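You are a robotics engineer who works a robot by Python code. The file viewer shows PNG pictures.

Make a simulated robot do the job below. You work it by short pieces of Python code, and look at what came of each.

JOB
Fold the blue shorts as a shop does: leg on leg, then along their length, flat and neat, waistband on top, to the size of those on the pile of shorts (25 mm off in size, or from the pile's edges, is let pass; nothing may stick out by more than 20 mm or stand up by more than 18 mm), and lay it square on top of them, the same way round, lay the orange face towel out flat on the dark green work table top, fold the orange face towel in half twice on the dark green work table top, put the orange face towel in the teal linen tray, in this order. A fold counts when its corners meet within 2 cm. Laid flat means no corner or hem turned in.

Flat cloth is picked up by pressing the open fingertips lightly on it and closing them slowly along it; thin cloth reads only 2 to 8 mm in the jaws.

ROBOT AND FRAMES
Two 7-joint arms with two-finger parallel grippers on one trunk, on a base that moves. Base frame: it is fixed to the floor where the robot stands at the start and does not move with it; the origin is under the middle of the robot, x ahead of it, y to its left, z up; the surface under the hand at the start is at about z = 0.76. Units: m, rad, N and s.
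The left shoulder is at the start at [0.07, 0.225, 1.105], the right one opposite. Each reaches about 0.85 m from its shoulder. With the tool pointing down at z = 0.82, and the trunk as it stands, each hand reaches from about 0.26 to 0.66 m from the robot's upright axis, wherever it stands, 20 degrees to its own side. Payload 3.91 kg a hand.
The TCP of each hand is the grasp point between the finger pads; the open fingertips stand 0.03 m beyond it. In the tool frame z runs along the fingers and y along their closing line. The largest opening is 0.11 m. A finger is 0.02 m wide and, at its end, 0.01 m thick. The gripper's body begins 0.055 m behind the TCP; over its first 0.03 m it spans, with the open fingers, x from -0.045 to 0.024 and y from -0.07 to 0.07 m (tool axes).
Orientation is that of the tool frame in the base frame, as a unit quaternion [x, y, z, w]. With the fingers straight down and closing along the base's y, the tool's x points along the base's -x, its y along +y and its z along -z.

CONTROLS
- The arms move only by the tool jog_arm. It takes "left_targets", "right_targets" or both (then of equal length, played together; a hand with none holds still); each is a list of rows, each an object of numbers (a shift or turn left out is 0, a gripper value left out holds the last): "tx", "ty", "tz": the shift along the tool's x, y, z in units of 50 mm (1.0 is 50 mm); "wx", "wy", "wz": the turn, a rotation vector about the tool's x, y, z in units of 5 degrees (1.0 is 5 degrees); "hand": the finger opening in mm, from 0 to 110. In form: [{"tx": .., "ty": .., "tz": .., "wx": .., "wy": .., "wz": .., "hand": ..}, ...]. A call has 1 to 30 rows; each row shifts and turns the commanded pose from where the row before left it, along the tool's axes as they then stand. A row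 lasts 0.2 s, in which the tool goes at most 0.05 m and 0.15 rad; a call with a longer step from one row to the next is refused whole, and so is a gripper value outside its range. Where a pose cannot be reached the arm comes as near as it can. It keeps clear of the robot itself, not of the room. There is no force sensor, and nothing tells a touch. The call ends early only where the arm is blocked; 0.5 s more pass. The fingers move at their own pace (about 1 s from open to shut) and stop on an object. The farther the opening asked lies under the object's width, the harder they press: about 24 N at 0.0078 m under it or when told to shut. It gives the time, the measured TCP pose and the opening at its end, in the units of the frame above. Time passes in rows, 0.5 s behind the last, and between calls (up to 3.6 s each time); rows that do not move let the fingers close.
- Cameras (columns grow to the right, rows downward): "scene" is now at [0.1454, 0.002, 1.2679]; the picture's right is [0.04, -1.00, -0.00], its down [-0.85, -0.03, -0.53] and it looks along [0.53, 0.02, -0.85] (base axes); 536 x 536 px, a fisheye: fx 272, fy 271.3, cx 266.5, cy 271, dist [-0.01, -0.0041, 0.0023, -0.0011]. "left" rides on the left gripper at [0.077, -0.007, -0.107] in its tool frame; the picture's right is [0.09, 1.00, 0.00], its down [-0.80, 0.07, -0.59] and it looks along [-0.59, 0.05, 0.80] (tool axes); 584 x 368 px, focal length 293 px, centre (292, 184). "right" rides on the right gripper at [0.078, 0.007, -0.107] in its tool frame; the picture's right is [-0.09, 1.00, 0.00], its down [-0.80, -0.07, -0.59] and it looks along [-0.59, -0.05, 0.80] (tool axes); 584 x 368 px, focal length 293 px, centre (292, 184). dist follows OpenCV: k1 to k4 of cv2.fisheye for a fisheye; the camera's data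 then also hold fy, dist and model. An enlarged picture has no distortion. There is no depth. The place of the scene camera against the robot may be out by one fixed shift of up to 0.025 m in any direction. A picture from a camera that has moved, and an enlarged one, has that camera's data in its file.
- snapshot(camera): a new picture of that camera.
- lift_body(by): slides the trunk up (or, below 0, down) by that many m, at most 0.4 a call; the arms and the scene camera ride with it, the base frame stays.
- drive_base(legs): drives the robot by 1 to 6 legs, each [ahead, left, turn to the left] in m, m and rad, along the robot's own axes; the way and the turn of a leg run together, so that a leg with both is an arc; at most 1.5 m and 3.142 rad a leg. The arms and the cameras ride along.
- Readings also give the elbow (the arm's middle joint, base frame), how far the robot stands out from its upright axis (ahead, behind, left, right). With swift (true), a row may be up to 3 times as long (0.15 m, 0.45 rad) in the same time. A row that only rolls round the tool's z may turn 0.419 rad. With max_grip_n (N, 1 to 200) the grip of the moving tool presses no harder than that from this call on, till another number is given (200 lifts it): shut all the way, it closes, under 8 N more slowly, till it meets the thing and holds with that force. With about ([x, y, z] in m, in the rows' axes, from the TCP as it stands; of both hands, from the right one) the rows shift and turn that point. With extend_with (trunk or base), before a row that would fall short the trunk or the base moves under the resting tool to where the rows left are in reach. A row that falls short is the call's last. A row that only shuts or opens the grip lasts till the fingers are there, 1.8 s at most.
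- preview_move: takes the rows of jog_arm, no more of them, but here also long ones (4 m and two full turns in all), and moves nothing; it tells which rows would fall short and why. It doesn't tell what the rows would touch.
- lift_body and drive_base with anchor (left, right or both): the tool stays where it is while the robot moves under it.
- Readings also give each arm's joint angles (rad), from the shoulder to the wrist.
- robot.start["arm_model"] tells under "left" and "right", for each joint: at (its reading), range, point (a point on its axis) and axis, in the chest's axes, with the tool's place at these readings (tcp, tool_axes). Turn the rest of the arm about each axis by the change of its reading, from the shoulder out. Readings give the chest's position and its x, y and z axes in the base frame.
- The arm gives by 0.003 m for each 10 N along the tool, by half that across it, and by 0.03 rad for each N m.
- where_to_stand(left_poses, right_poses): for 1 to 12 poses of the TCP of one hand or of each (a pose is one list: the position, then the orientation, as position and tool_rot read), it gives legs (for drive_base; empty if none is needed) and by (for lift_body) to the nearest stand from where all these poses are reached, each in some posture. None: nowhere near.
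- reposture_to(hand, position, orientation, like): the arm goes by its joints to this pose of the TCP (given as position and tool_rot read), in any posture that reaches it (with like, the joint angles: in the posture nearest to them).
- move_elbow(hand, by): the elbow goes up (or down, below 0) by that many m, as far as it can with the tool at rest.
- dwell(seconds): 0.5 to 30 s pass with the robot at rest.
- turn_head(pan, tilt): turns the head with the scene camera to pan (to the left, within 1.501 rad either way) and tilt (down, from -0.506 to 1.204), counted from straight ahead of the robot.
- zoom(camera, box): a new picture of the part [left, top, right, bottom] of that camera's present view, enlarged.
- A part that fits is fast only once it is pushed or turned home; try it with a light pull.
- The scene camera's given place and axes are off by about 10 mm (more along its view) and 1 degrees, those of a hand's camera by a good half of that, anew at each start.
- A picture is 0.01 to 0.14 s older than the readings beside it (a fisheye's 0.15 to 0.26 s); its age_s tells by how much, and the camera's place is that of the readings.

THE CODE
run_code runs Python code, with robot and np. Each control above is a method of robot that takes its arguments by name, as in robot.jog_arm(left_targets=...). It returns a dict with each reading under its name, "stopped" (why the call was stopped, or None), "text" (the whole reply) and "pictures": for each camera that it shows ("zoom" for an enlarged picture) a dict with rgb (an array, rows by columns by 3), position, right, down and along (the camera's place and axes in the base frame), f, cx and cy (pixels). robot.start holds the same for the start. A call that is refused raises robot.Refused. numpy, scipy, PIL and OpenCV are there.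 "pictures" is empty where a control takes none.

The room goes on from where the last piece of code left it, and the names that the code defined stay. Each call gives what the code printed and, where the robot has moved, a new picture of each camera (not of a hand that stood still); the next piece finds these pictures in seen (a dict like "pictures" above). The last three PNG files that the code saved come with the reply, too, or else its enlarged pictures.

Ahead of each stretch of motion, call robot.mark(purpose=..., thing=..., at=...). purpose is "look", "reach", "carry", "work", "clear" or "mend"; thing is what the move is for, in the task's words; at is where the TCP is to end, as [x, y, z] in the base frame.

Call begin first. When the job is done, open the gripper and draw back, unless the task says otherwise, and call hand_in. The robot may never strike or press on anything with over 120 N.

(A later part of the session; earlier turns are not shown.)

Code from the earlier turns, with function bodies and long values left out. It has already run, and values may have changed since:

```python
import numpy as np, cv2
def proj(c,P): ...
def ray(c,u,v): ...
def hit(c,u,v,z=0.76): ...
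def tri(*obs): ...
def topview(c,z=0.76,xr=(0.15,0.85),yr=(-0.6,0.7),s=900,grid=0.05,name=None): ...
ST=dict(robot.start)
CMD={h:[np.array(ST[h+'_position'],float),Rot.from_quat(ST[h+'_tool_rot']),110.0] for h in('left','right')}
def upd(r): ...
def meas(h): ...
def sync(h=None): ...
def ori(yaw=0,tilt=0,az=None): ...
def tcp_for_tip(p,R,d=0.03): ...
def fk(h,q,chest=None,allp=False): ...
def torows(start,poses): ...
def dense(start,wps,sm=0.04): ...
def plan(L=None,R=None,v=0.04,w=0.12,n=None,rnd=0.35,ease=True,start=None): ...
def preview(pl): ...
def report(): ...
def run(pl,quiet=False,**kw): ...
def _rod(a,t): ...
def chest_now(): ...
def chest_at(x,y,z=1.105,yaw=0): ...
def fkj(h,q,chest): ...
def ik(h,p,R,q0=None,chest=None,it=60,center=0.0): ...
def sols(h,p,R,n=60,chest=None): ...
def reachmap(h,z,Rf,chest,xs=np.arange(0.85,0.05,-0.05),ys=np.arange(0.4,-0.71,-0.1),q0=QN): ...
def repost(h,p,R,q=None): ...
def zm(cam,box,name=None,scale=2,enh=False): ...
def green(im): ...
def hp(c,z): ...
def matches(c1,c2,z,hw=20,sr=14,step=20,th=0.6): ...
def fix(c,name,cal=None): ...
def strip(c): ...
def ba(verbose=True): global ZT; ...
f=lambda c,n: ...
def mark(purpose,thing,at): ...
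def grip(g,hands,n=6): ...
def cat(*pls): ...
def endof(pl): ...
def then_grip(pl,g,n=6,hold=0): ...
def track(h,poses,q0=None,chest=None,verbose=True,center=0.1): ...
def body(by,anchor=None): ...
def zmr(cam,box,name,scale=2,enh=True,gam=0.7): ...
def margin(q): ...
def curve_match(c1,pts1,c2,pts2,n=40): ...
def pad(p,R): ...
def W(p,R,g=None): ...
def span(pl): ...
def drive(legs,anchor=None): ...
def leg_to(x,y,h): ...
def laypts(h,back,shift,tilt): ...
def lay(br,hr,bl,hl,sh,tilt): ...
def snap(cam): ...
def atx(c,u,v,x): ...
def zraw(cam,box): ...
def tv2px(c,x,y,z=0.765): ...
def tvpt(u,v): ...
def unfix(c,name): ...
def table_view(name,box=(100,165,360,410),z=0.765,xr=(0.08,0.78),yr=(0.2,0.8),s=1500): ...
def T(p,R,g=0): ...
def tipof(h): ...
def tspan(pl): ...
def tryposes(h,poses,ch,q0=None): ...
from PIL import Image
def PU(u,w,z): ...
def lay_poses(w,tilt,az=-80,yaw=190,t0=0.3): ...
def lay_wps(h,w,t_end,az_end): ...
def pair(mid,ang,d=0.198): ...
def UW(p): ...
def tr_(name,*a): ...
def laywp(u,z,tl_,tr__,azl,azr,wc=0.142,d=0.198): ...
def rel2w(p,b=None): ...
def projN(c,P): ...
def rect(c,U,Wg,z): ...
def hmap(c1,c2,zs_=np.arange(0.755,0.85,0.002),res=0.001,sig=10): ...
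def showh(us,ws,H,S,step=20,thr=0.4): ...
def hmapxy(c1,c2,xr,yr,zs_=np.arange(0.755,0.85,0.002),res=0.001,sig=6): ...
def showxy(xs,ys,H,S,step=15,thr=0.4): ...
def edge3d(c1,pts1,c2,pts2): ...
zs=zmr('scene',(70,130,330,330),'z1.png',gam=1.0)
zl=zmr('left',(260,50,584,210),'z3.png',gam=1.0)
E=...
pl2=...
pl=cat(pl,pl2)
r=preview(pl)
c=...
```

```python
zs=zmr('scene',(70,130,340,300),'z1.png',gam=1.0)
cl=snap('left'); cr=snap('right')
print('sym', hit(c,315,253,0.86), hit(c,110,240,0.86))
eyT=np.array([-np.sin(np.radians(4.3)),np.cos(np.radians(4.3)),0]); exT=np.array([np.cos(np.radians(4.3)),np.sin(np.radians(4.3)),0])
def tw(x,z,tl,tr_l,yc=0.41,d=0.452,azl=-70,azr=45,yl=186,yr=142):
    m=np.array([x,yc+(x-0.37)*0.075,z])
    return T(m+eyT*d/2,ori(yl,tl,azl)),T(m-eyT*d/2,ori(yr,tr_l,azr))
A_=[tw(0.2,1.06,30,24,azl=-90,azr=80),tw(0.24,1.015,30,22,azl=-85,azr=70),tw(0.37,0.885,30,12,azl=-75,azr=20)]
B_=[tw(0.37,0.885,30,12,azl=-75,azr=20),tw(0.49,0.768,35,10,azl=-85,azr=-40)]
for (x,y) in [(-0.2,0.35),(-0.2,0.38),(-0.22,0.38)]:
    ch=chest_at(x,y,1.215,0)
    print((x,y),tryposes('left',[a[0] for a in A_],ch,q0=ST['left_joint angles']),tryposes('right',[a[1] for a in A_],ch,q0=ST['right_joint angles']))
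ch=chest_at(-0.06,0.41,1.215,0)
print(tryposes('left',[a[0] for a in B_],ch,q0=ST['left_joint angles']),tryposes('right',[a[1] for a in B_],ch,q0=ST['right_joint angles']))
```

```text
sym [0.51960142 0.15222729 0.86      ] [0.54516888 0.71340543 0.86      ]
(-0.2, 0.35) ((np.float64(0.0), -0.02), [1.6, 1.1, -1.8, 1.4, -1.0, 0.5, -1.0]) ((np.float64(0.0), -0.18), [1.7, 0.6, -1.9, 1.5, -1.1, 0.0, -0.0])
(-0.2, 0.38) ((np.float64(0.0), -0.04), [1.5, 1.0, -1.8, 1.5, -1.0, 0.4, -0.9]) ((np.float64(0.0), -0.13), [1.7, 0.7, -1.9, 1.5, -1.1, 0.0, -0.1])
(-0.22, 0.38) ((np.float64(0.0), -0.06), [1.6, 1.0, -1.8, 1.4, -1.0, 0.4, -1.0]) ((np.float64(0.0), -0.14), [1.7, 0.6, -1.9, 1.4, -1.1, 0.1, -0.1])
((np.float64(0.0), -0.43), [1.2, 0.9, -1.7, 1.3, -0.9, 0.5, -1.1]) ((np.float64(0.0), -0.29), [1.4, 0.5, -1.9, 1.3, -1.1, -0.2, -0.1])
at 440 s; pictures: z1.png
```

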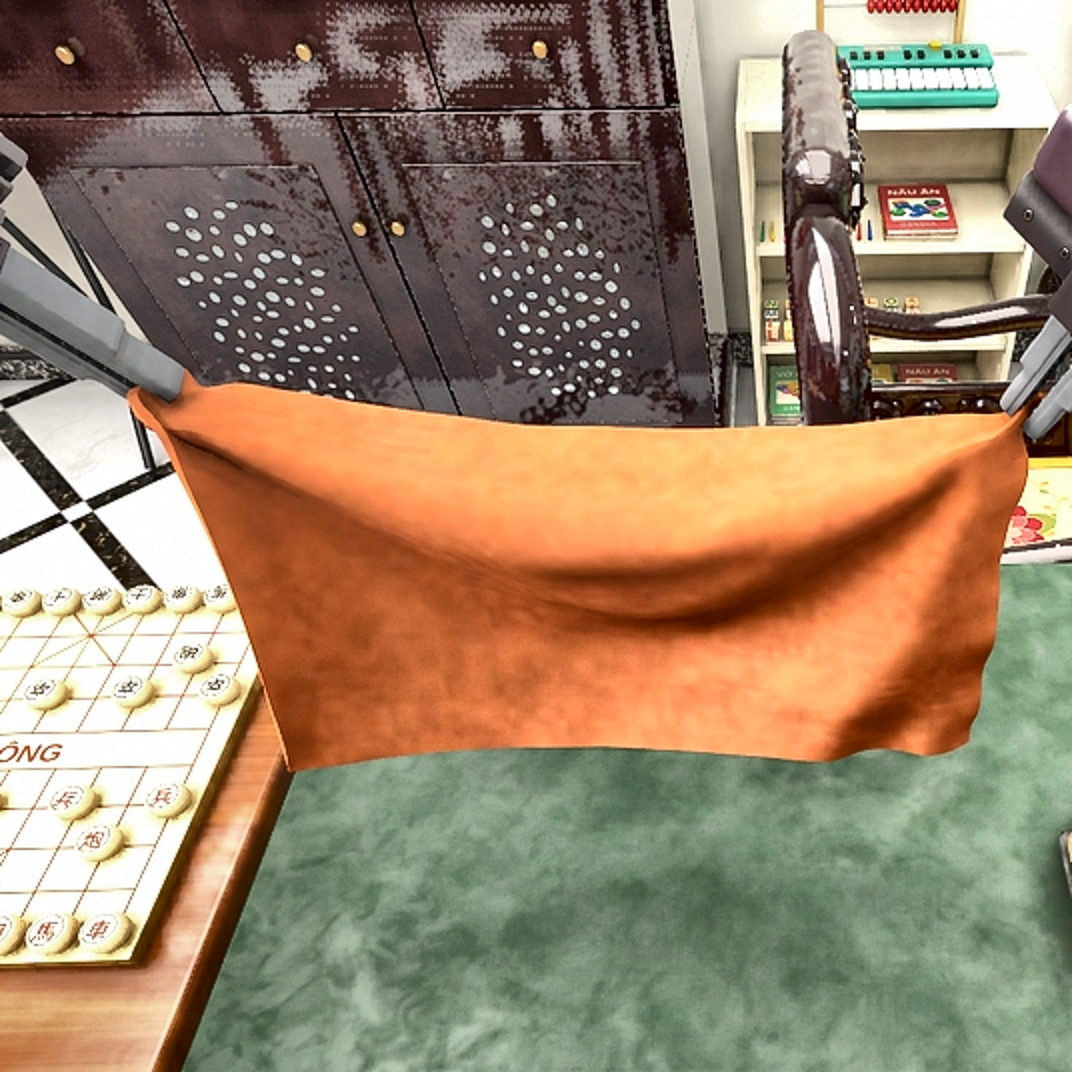

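```python
zr=zmr('right',(280,70,440,190),'z2.png',gam=1.0)
zs2=zmr('scene',(270,215,340,285),'z1.png',gam=1.0)
zl=zmr('left',(150,80,330,220),'z3.png',gam=1.0)
```

```text
at 440 s; pictures: z2.png, z1.png, z3.png
```

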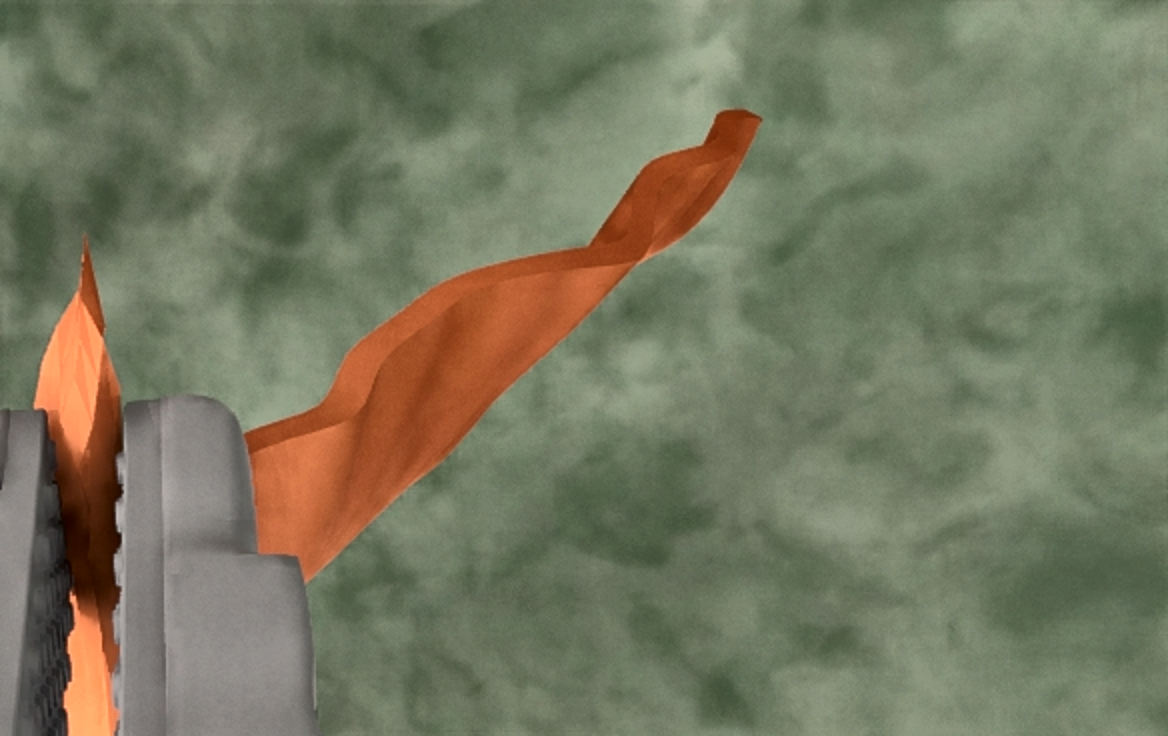

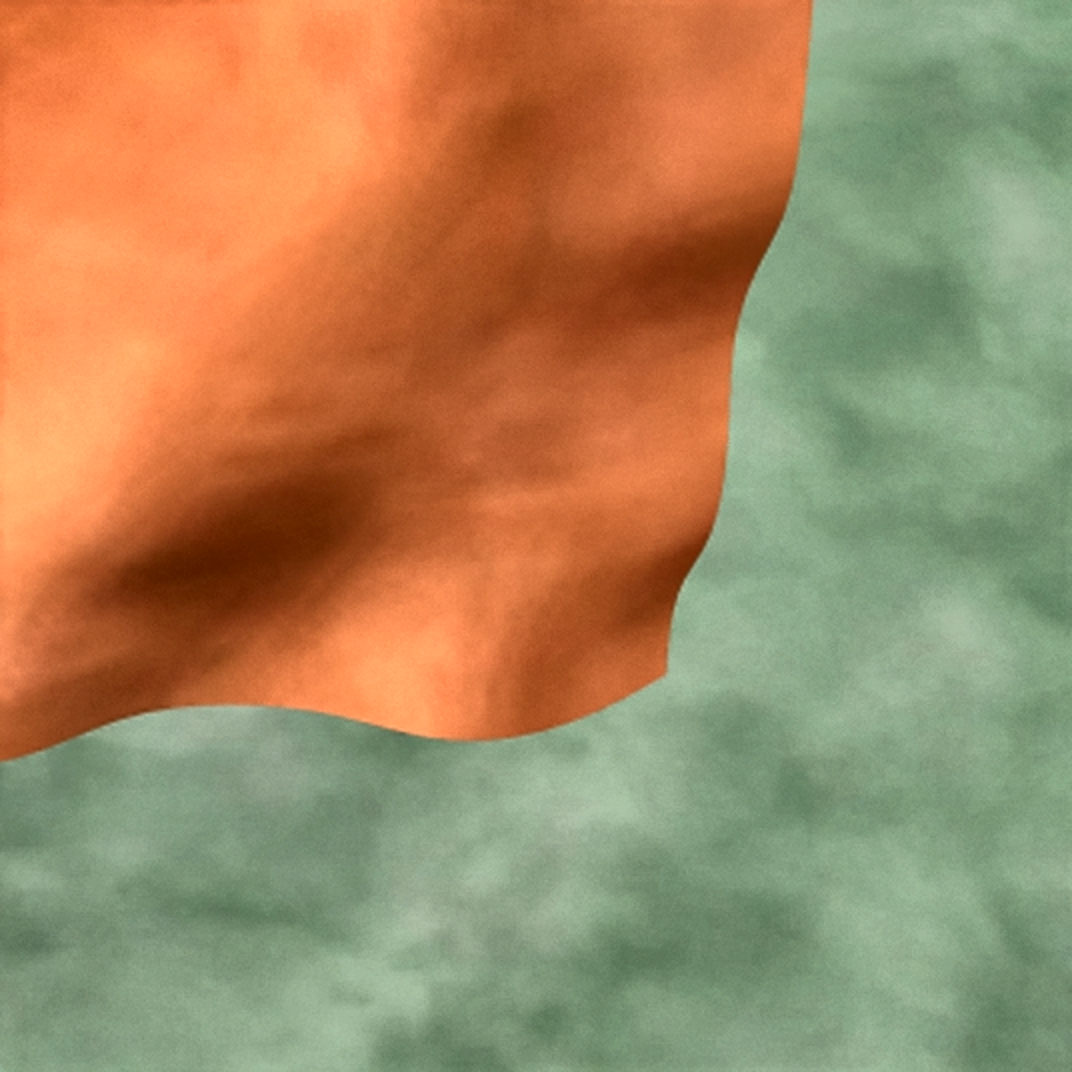

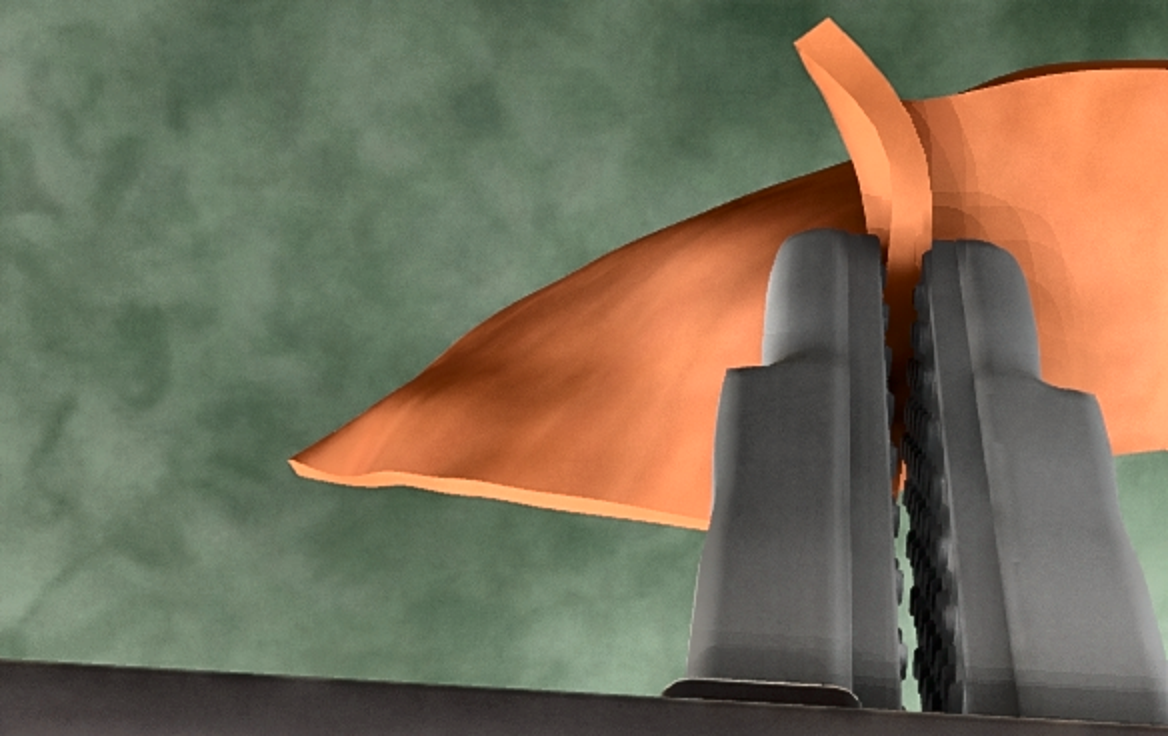

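```python
tr_('C3',(zs2,667,674),(zr,760,118)); tr_('C2',(zs,291,769),(zl,290,461))
print(tipof('left'),tipof('right'))
mark('carry','orange face towel',[0.33,0.51,1.16])
drive([leg_to(-0.205,0.36,0.0)])
report()
```

```text
C3 [0.491 0.157 0.878] uwz [-0.092 -0.038  0.878] [0.0008 0.0008]
C2 [0.417 0.631 0.918] uwz [-0.571 -0.049  0.918] [0.0008 0.0008]
[0.51614809 0.61411539 1.13346368] [0.5204561 0.1644179 1.1337485]
left [0.327  0.7428 1.1616] err [0. 0. 0.] rot err 0.0 open 0.0026 q [ 2.54  1.08 -2.35  1.42 -1.33  0.77 -1.06]
right [0.3285 0.2713 1.1619] err [0. 0. 0.] rot err 0.0 open 0.0055 q [ 2.23  0.67 -1.8   1.81 -1.21  0.31  0.31]
t 442.4 base [-0.2022, 0.3615, 0.001] chest [-0.197, 0.3627, 1.2161]
at 443 s; pictures: scene, right, left
```

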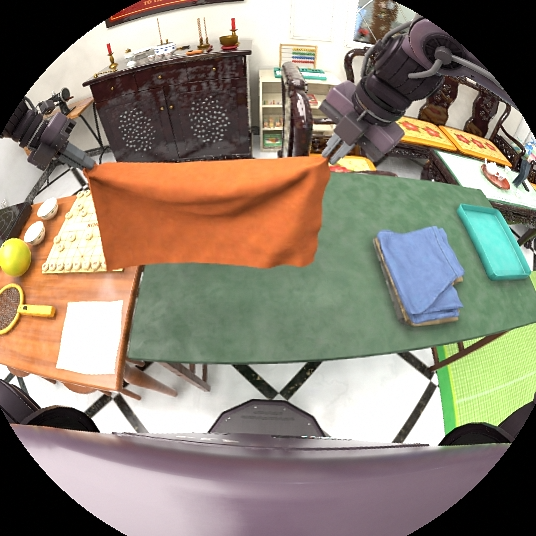

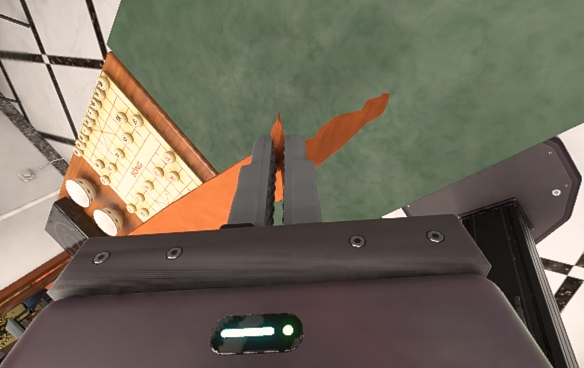

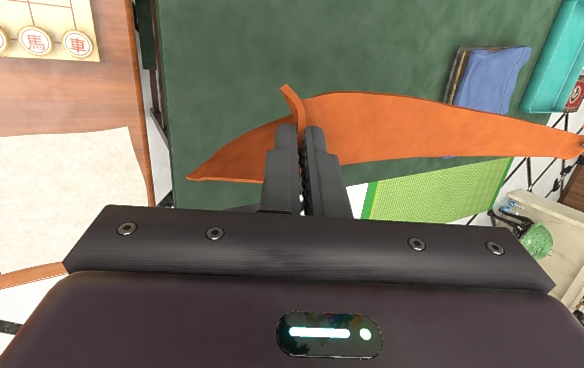

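```python
A_=[tw(0.245,1.10,30,24,yc=0.445,azl=-78,azr=60),tw(0.2,1.05,30,24,azl=-88,azr=75),tw(0.235,1.012,30,22,azl=-85,azr=70),tw(0.37,0.892,30,12,azl=-75,azr=20)]
pl=plan(L=[a[0] for a in A_],R=[a[1] for a in A_],v=[0.022,0.014,0.014,0.02])
r=preview(pl)
if 'every row' in r['text']:
    mark('work','orange face towel',[0.37,0.41,0.92])
    run(pl)
    zs=zmr('scene',(110,200,350,380),'z1.png',gam=1.0)
else: print(r['text'])
```

```text
25 rows: every row is in reach
left [0.3514 0.653  0.9178] err [ 2.2  3.1 -0.2] rot err 0.2 open 0.0026 q [ 1.83  1.02 -2.17  1.5  -0.82  0.53 -0.87]
right [0.3787 0.184  0.921 ] err [-2.4  1.5 -0.3] rot err 0.1 open 0.0054 q [ 1.83  0.6  -2.08  1.52 -1.04  0.11  0.04]
t 453.1 base [-0.2022, 0.3615, 0.001] chest [-0.1963, 0.3605, 1.2176]
at 453 s; pictures: scene, right, left, z1.png
```

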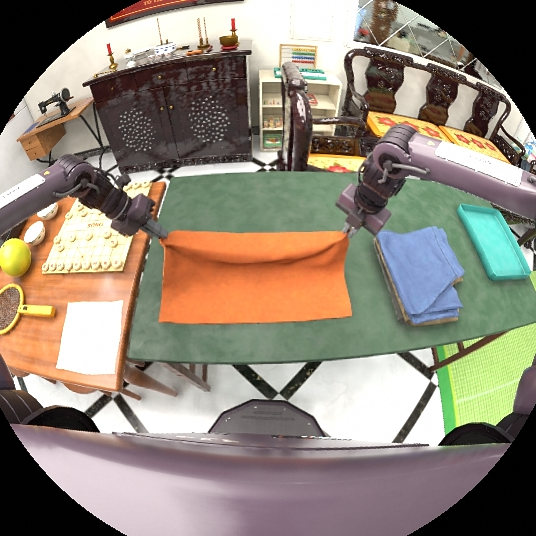

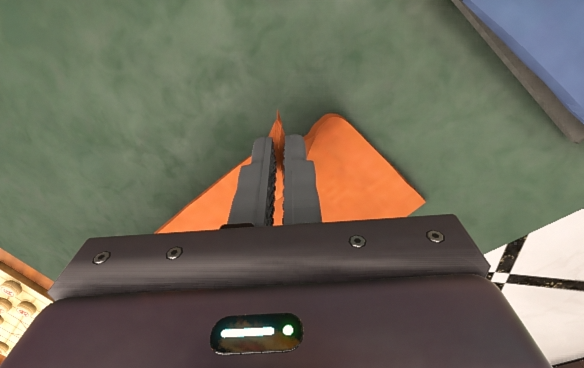

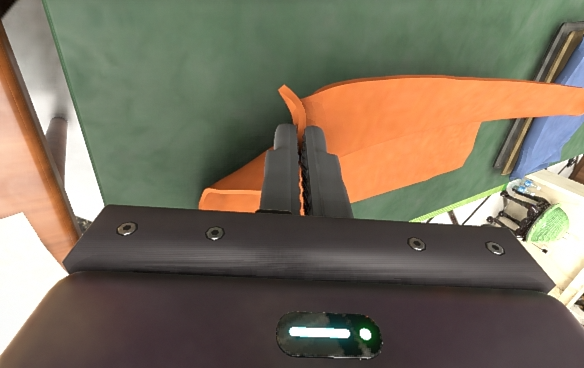

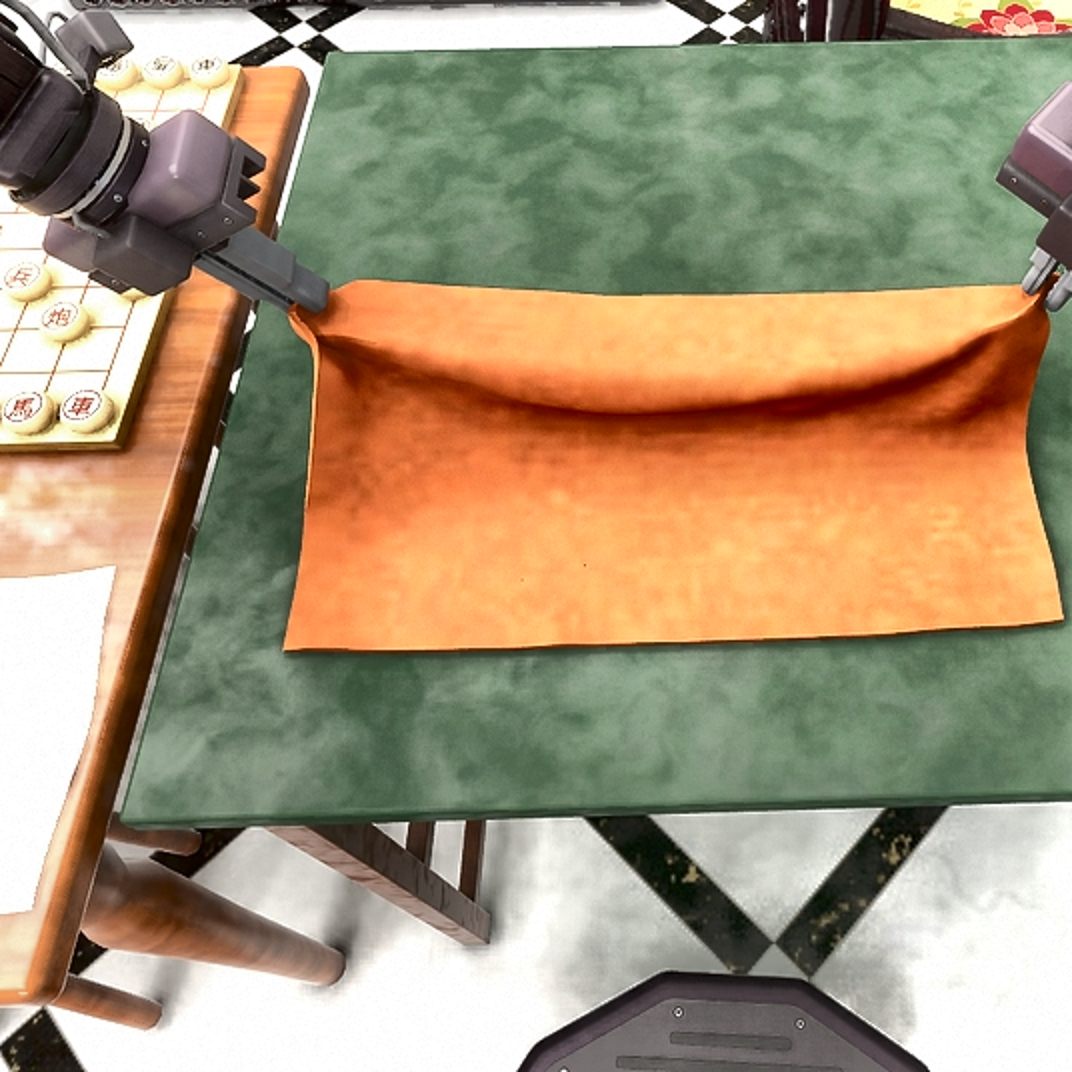

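```python
c2=hit(zs,284,651,0.762); c3=hit(zs,1063,619,0.762); print(c2,c3,np.linalg.norm(c2-c3))
mark('work','orange face towel',[0.37,0.41,0.92])
drive([leg_to(-0.05,0.40,0.0)],anchor='both')
report()
B_=[tw(0.44,0.825,32,10,azl=-82,azr=-10,d=0.455),tw(0.485,0.782,35,8,azl=-86,azr=-40,d=0.457),tw(0.497,0.771,35,8,azl=-86,azr=-40,d=0.458)]
pl=plan(L=[a[0] for a in B_],R=[a[1] for a in B_],v=[0.018,0.015,0.008])
r=preview(pl)
if 'every row' in r['text']:
    mark('work','orange face towel',[0.497,0.42,0.80])
    run(pl)
    table_view('tv.png',box=(130,200,400,440),z=0.762,xr=(0.12,0.66),yr=(0.08,0.76),s=1600)
    zl=zmr('left',(180,40,460,220),'z3.png',gam=1.0)
    zr=zmr('right',(150,40,430,220),'z2.png',gam=1.0)
else: print(r['text'])
```

```text
[0.17446394 0.6530022  0.762     ] [0.22014779 0.15959165 0.762     ] 0.49552092947705434
left [0.3466 0.6532 0.9182] err [0. 0. 0.] rot err 0.0 open 0.0026 q [ 1.92  1.45 -2.18  2.12 -0.92  0.22 -0.81]
right [0.378  0.1849 0.9219] err [0. 0. 0.] rot err 0.0 open 0.0054 q [ 1.93  1.01 -2.12  2.15 -1.11 -0.12  0.18]
t 456.9 base [-0.0535, 0.4017, 0.001] chest [-0.0484, 0.4009, 1.216]
13 rows: every row is in reach
left [0.4816 0.6645 0.7952] err [ 3.  -0.5 -0.4] rot err 0.2 open 0.0026 q [ 1.48  0.89 -2.12  1.31 -0.59  0.6  -0.88]
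right [0.5106 0.1946 0.8009] err [-0.4  0.7  0.2] rot err 0.1 open 0.0055 q [ 1.61  0.47 -2.18  1.35 -1.    0.02  0.01]
t 460.8 base [-0.0536, 0.4016, 0.001] chest [-0.0468, 0.4007, 1.2139]
at 461 s; pictures: scene, right, left, tv.png, z3.png, z2.png
```

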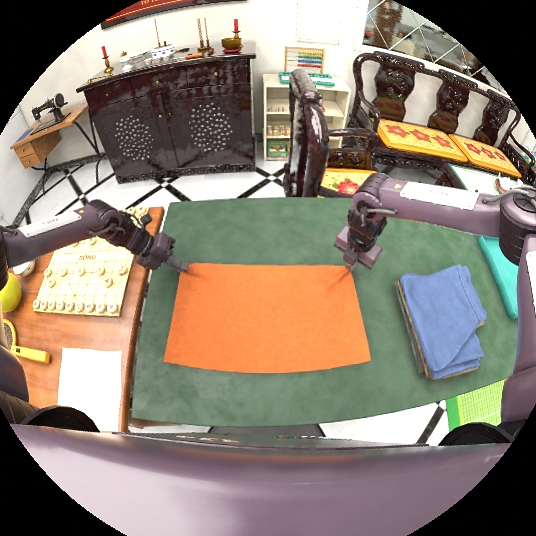

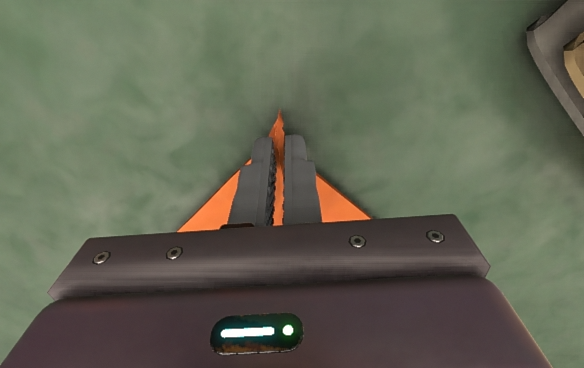

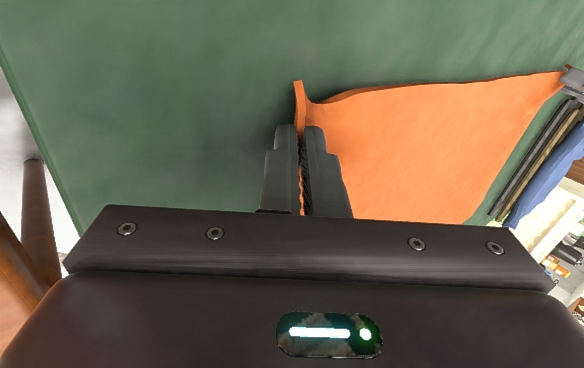

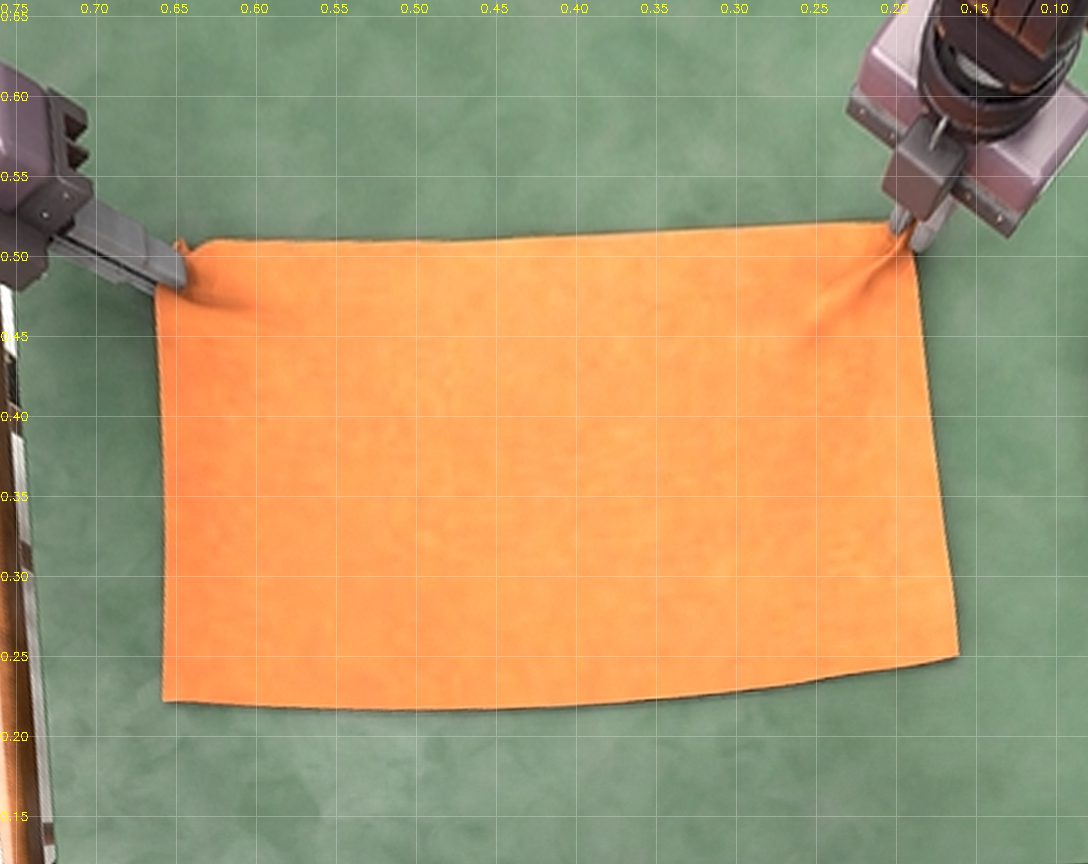

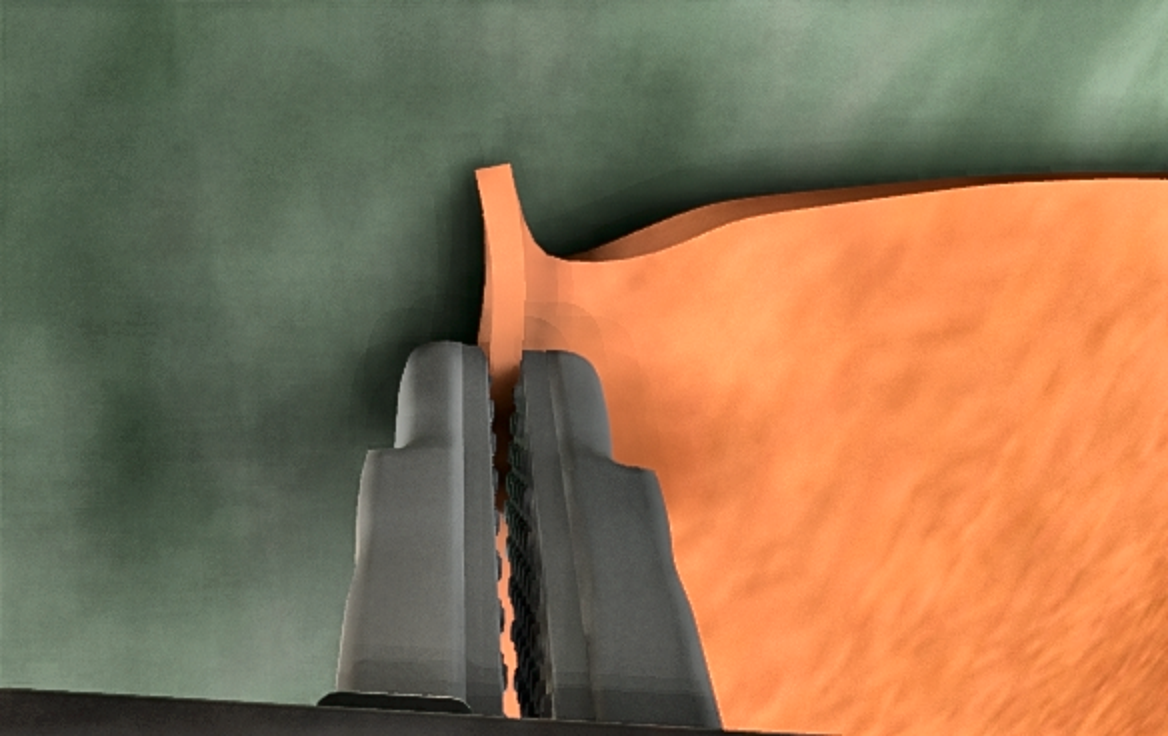

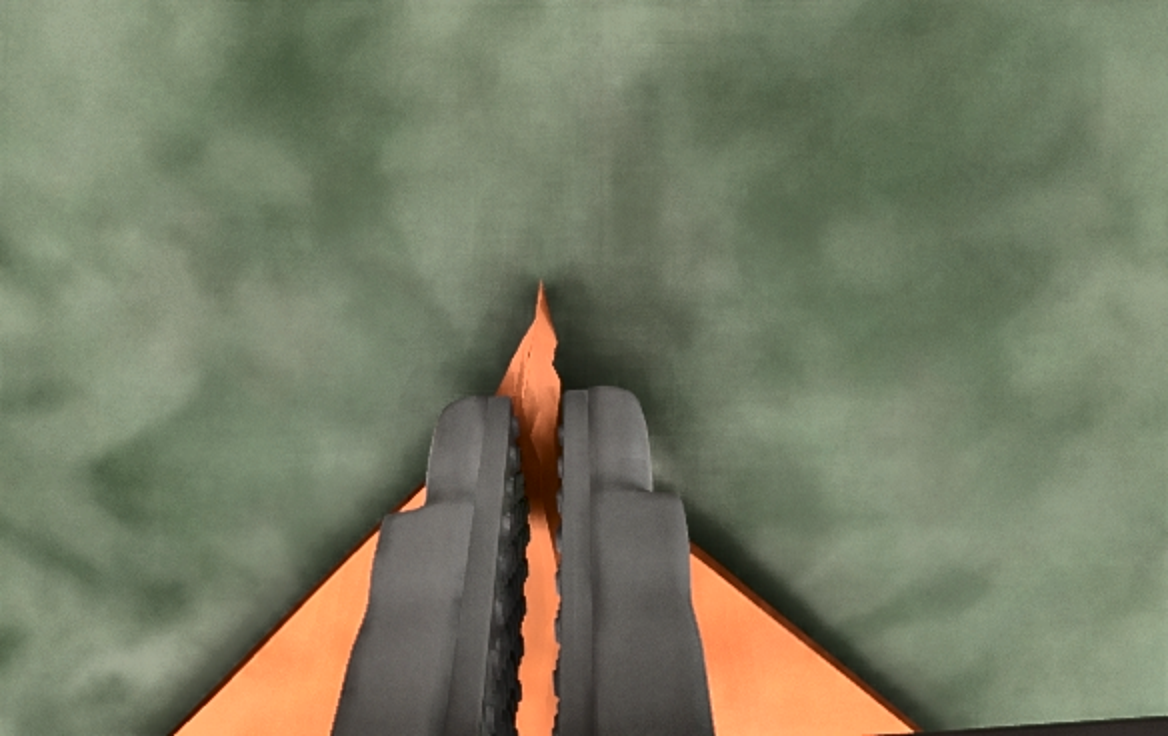

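```python
mark('clear','orange face towel',[0.49,0.70,0.87])
RLc=CMD['left'][1]; RRc=CMD['right'][1]
tl,tr=tipof('left'),tipof('right')
pl=plan(L=[T(tl+[0,0.001,0.003],RLc,14)],R=[T(tr+[0,0,0],RRc,36)],n=3)
pl2=plan(L=[T(tl+[0,0.028,0.012],RLc,18),T(tl+[0.0,0.045,0.07],ori(184,20,-70),36)],R=[T(tr+[0,0,0.03],RRc,40),T(tr+[-0.02,0.0,0.085],ori(150,8,-20),40)],v=[0.012,0.025],start=endof(pl))
pl=cat(pl,pl2)
r=preview(pl)
if 'every row' in r['text']:
    run(pl)
    table_view('tv.png',box=(130,200,400,440),z=0.762,xr=(0.12,0.66),yr=(0.08,0.76),s=1600)
    zl=zmr('left',(200,40,480,220),'z3.png',gam=1.0)
    zr=zmr('right',(150,40,430,220),'z2.png',gam=1.0)
else: print(r['text'])
```

```text
9 rows: every row is in reach
left [0.4815 0.7023 0.8697] err [2.1 0.3 0.9] rot err 0.4 open 0.0357 q [ 1.77  1.   -2.17  1.54 -0.85  0.33 -0.9 ]
right [0.4915 0.1948 0.8835] err [ 1.6  1.4 -2.4] rot err 0.4 open 0.0454 q [ 1.82  0.61 -2.15  1.6  -1.09  0.05 -0.06]
t 463.6 base [-0.0536, 0.4016, 0.001] chest [-0.0465, 0.4005, 1.2143]
at 464 s; pictures: scene, right, left, tv.png, z3.png, z2.png
```

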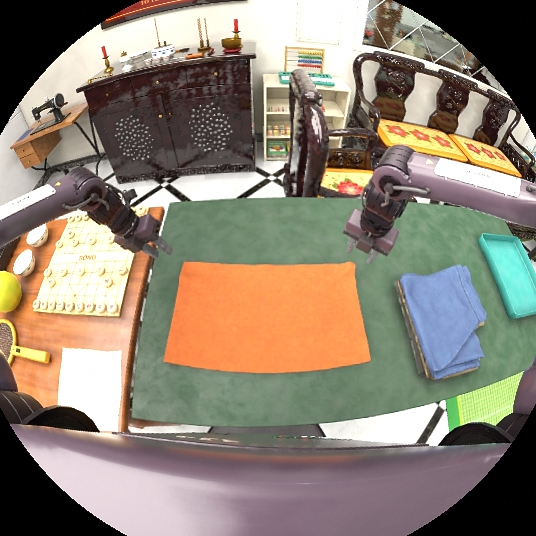

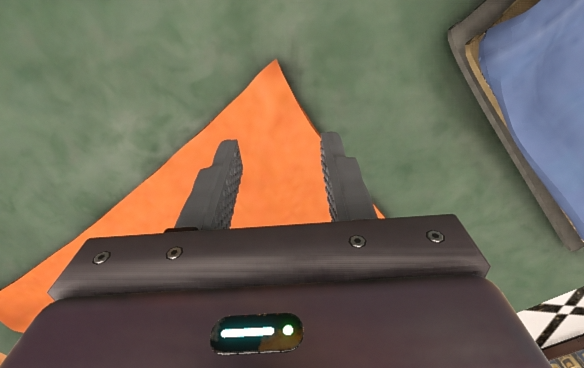

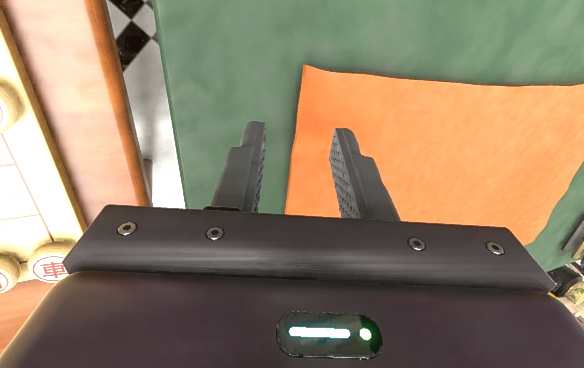

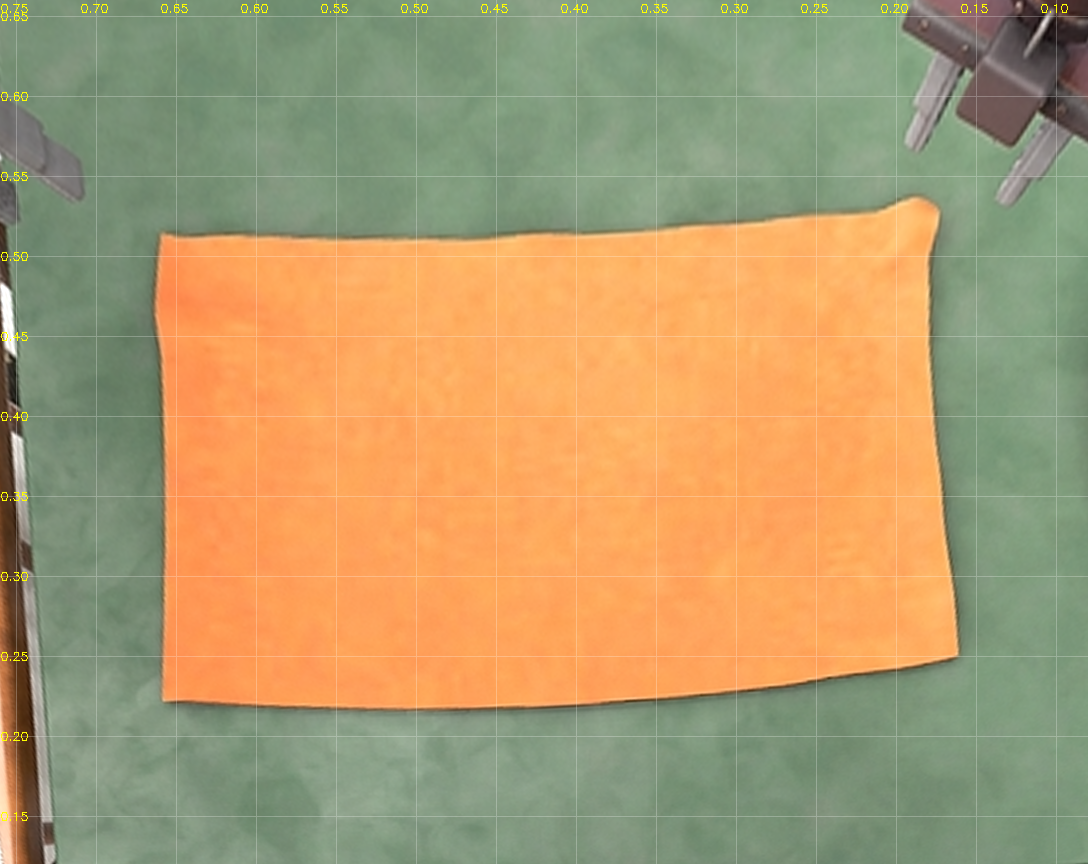

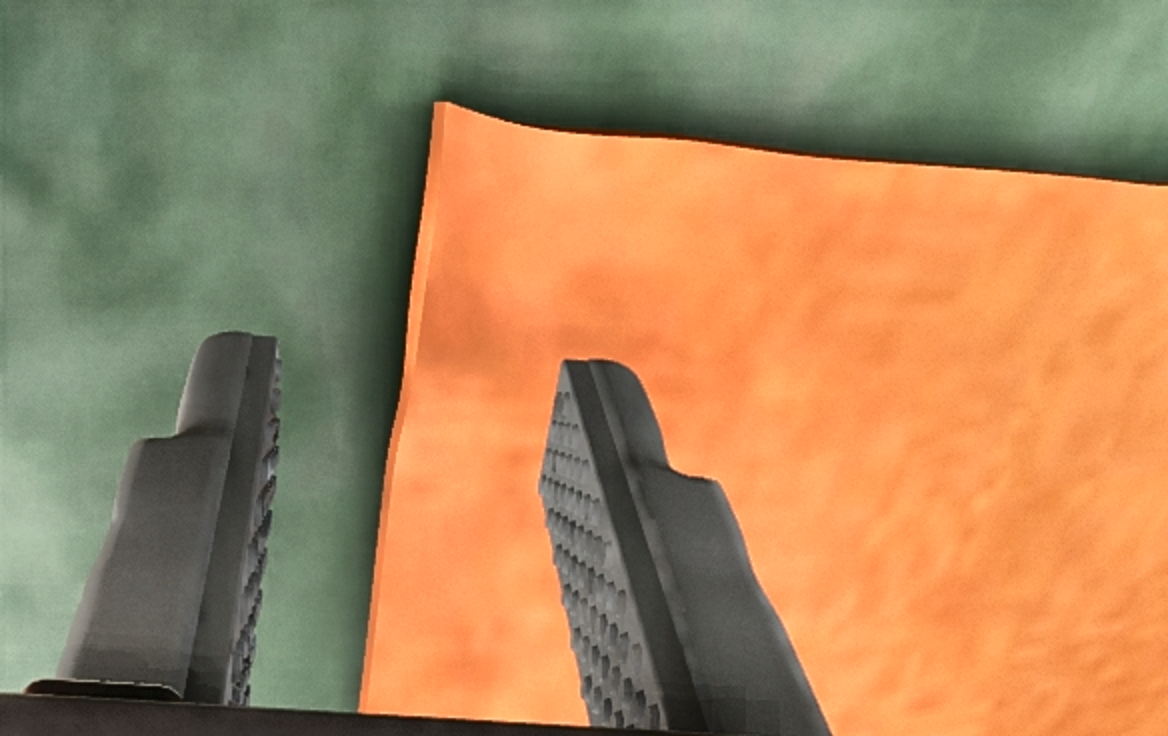

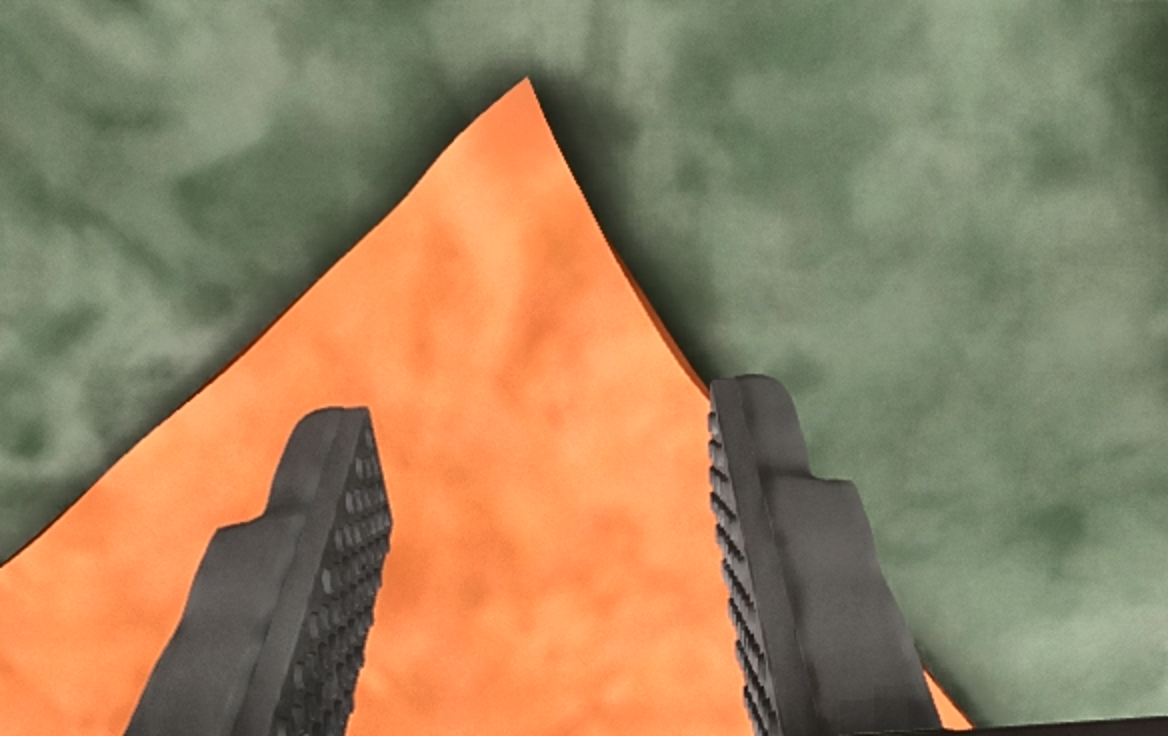

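```python
zs4=zmr('scene',(330,245,375,290),'z1.png',gam=1.0)
zsT=zmr('scene',(150,220,390,400),'z3.png',gam=1.0)
showxy(*hmapxy(zs4,zr,(0.46,0.56),(0.14,0.25),zs_=np.arange(0.755,0.80,0.001),sig=4),step=8,thr=0.3)
print(hit(zr,528,78,0.763))
```

```text
x\y   242  234  226  218  210  202  194  186  178  170  162  154
 553  758  762  763  767  755  759  758  758    .  779  771  800
 545    .  800  764  800  759  762  762  781  781  779  780  780
 537  785    .  765  800  764  771  770  770    .  780  781  786
 529  768  767  766  766  767  771  772  771  768  780  780  781
 521  768  767  766  766  767  769  772  770  770  770  767  761
 513  768  767  766  764  767  768  772  774  774  772  765  757
 505  779  763  764  767  767  769  772  771  771  775  762  762
 497  769  764  764  768  771  772  769  767  767  764  762  762
 489  775  765  765  771  771  768  768  767  767  763  760  759
 481  784  765  768  767  766  766  767  768  767  764  760  758
 473  765  763  768  764  764  765  768  769  769  768  761  760
[0.52875974 0.17663663 0.763     ]
at 464 s; pictures: z1.png, z3.png
```

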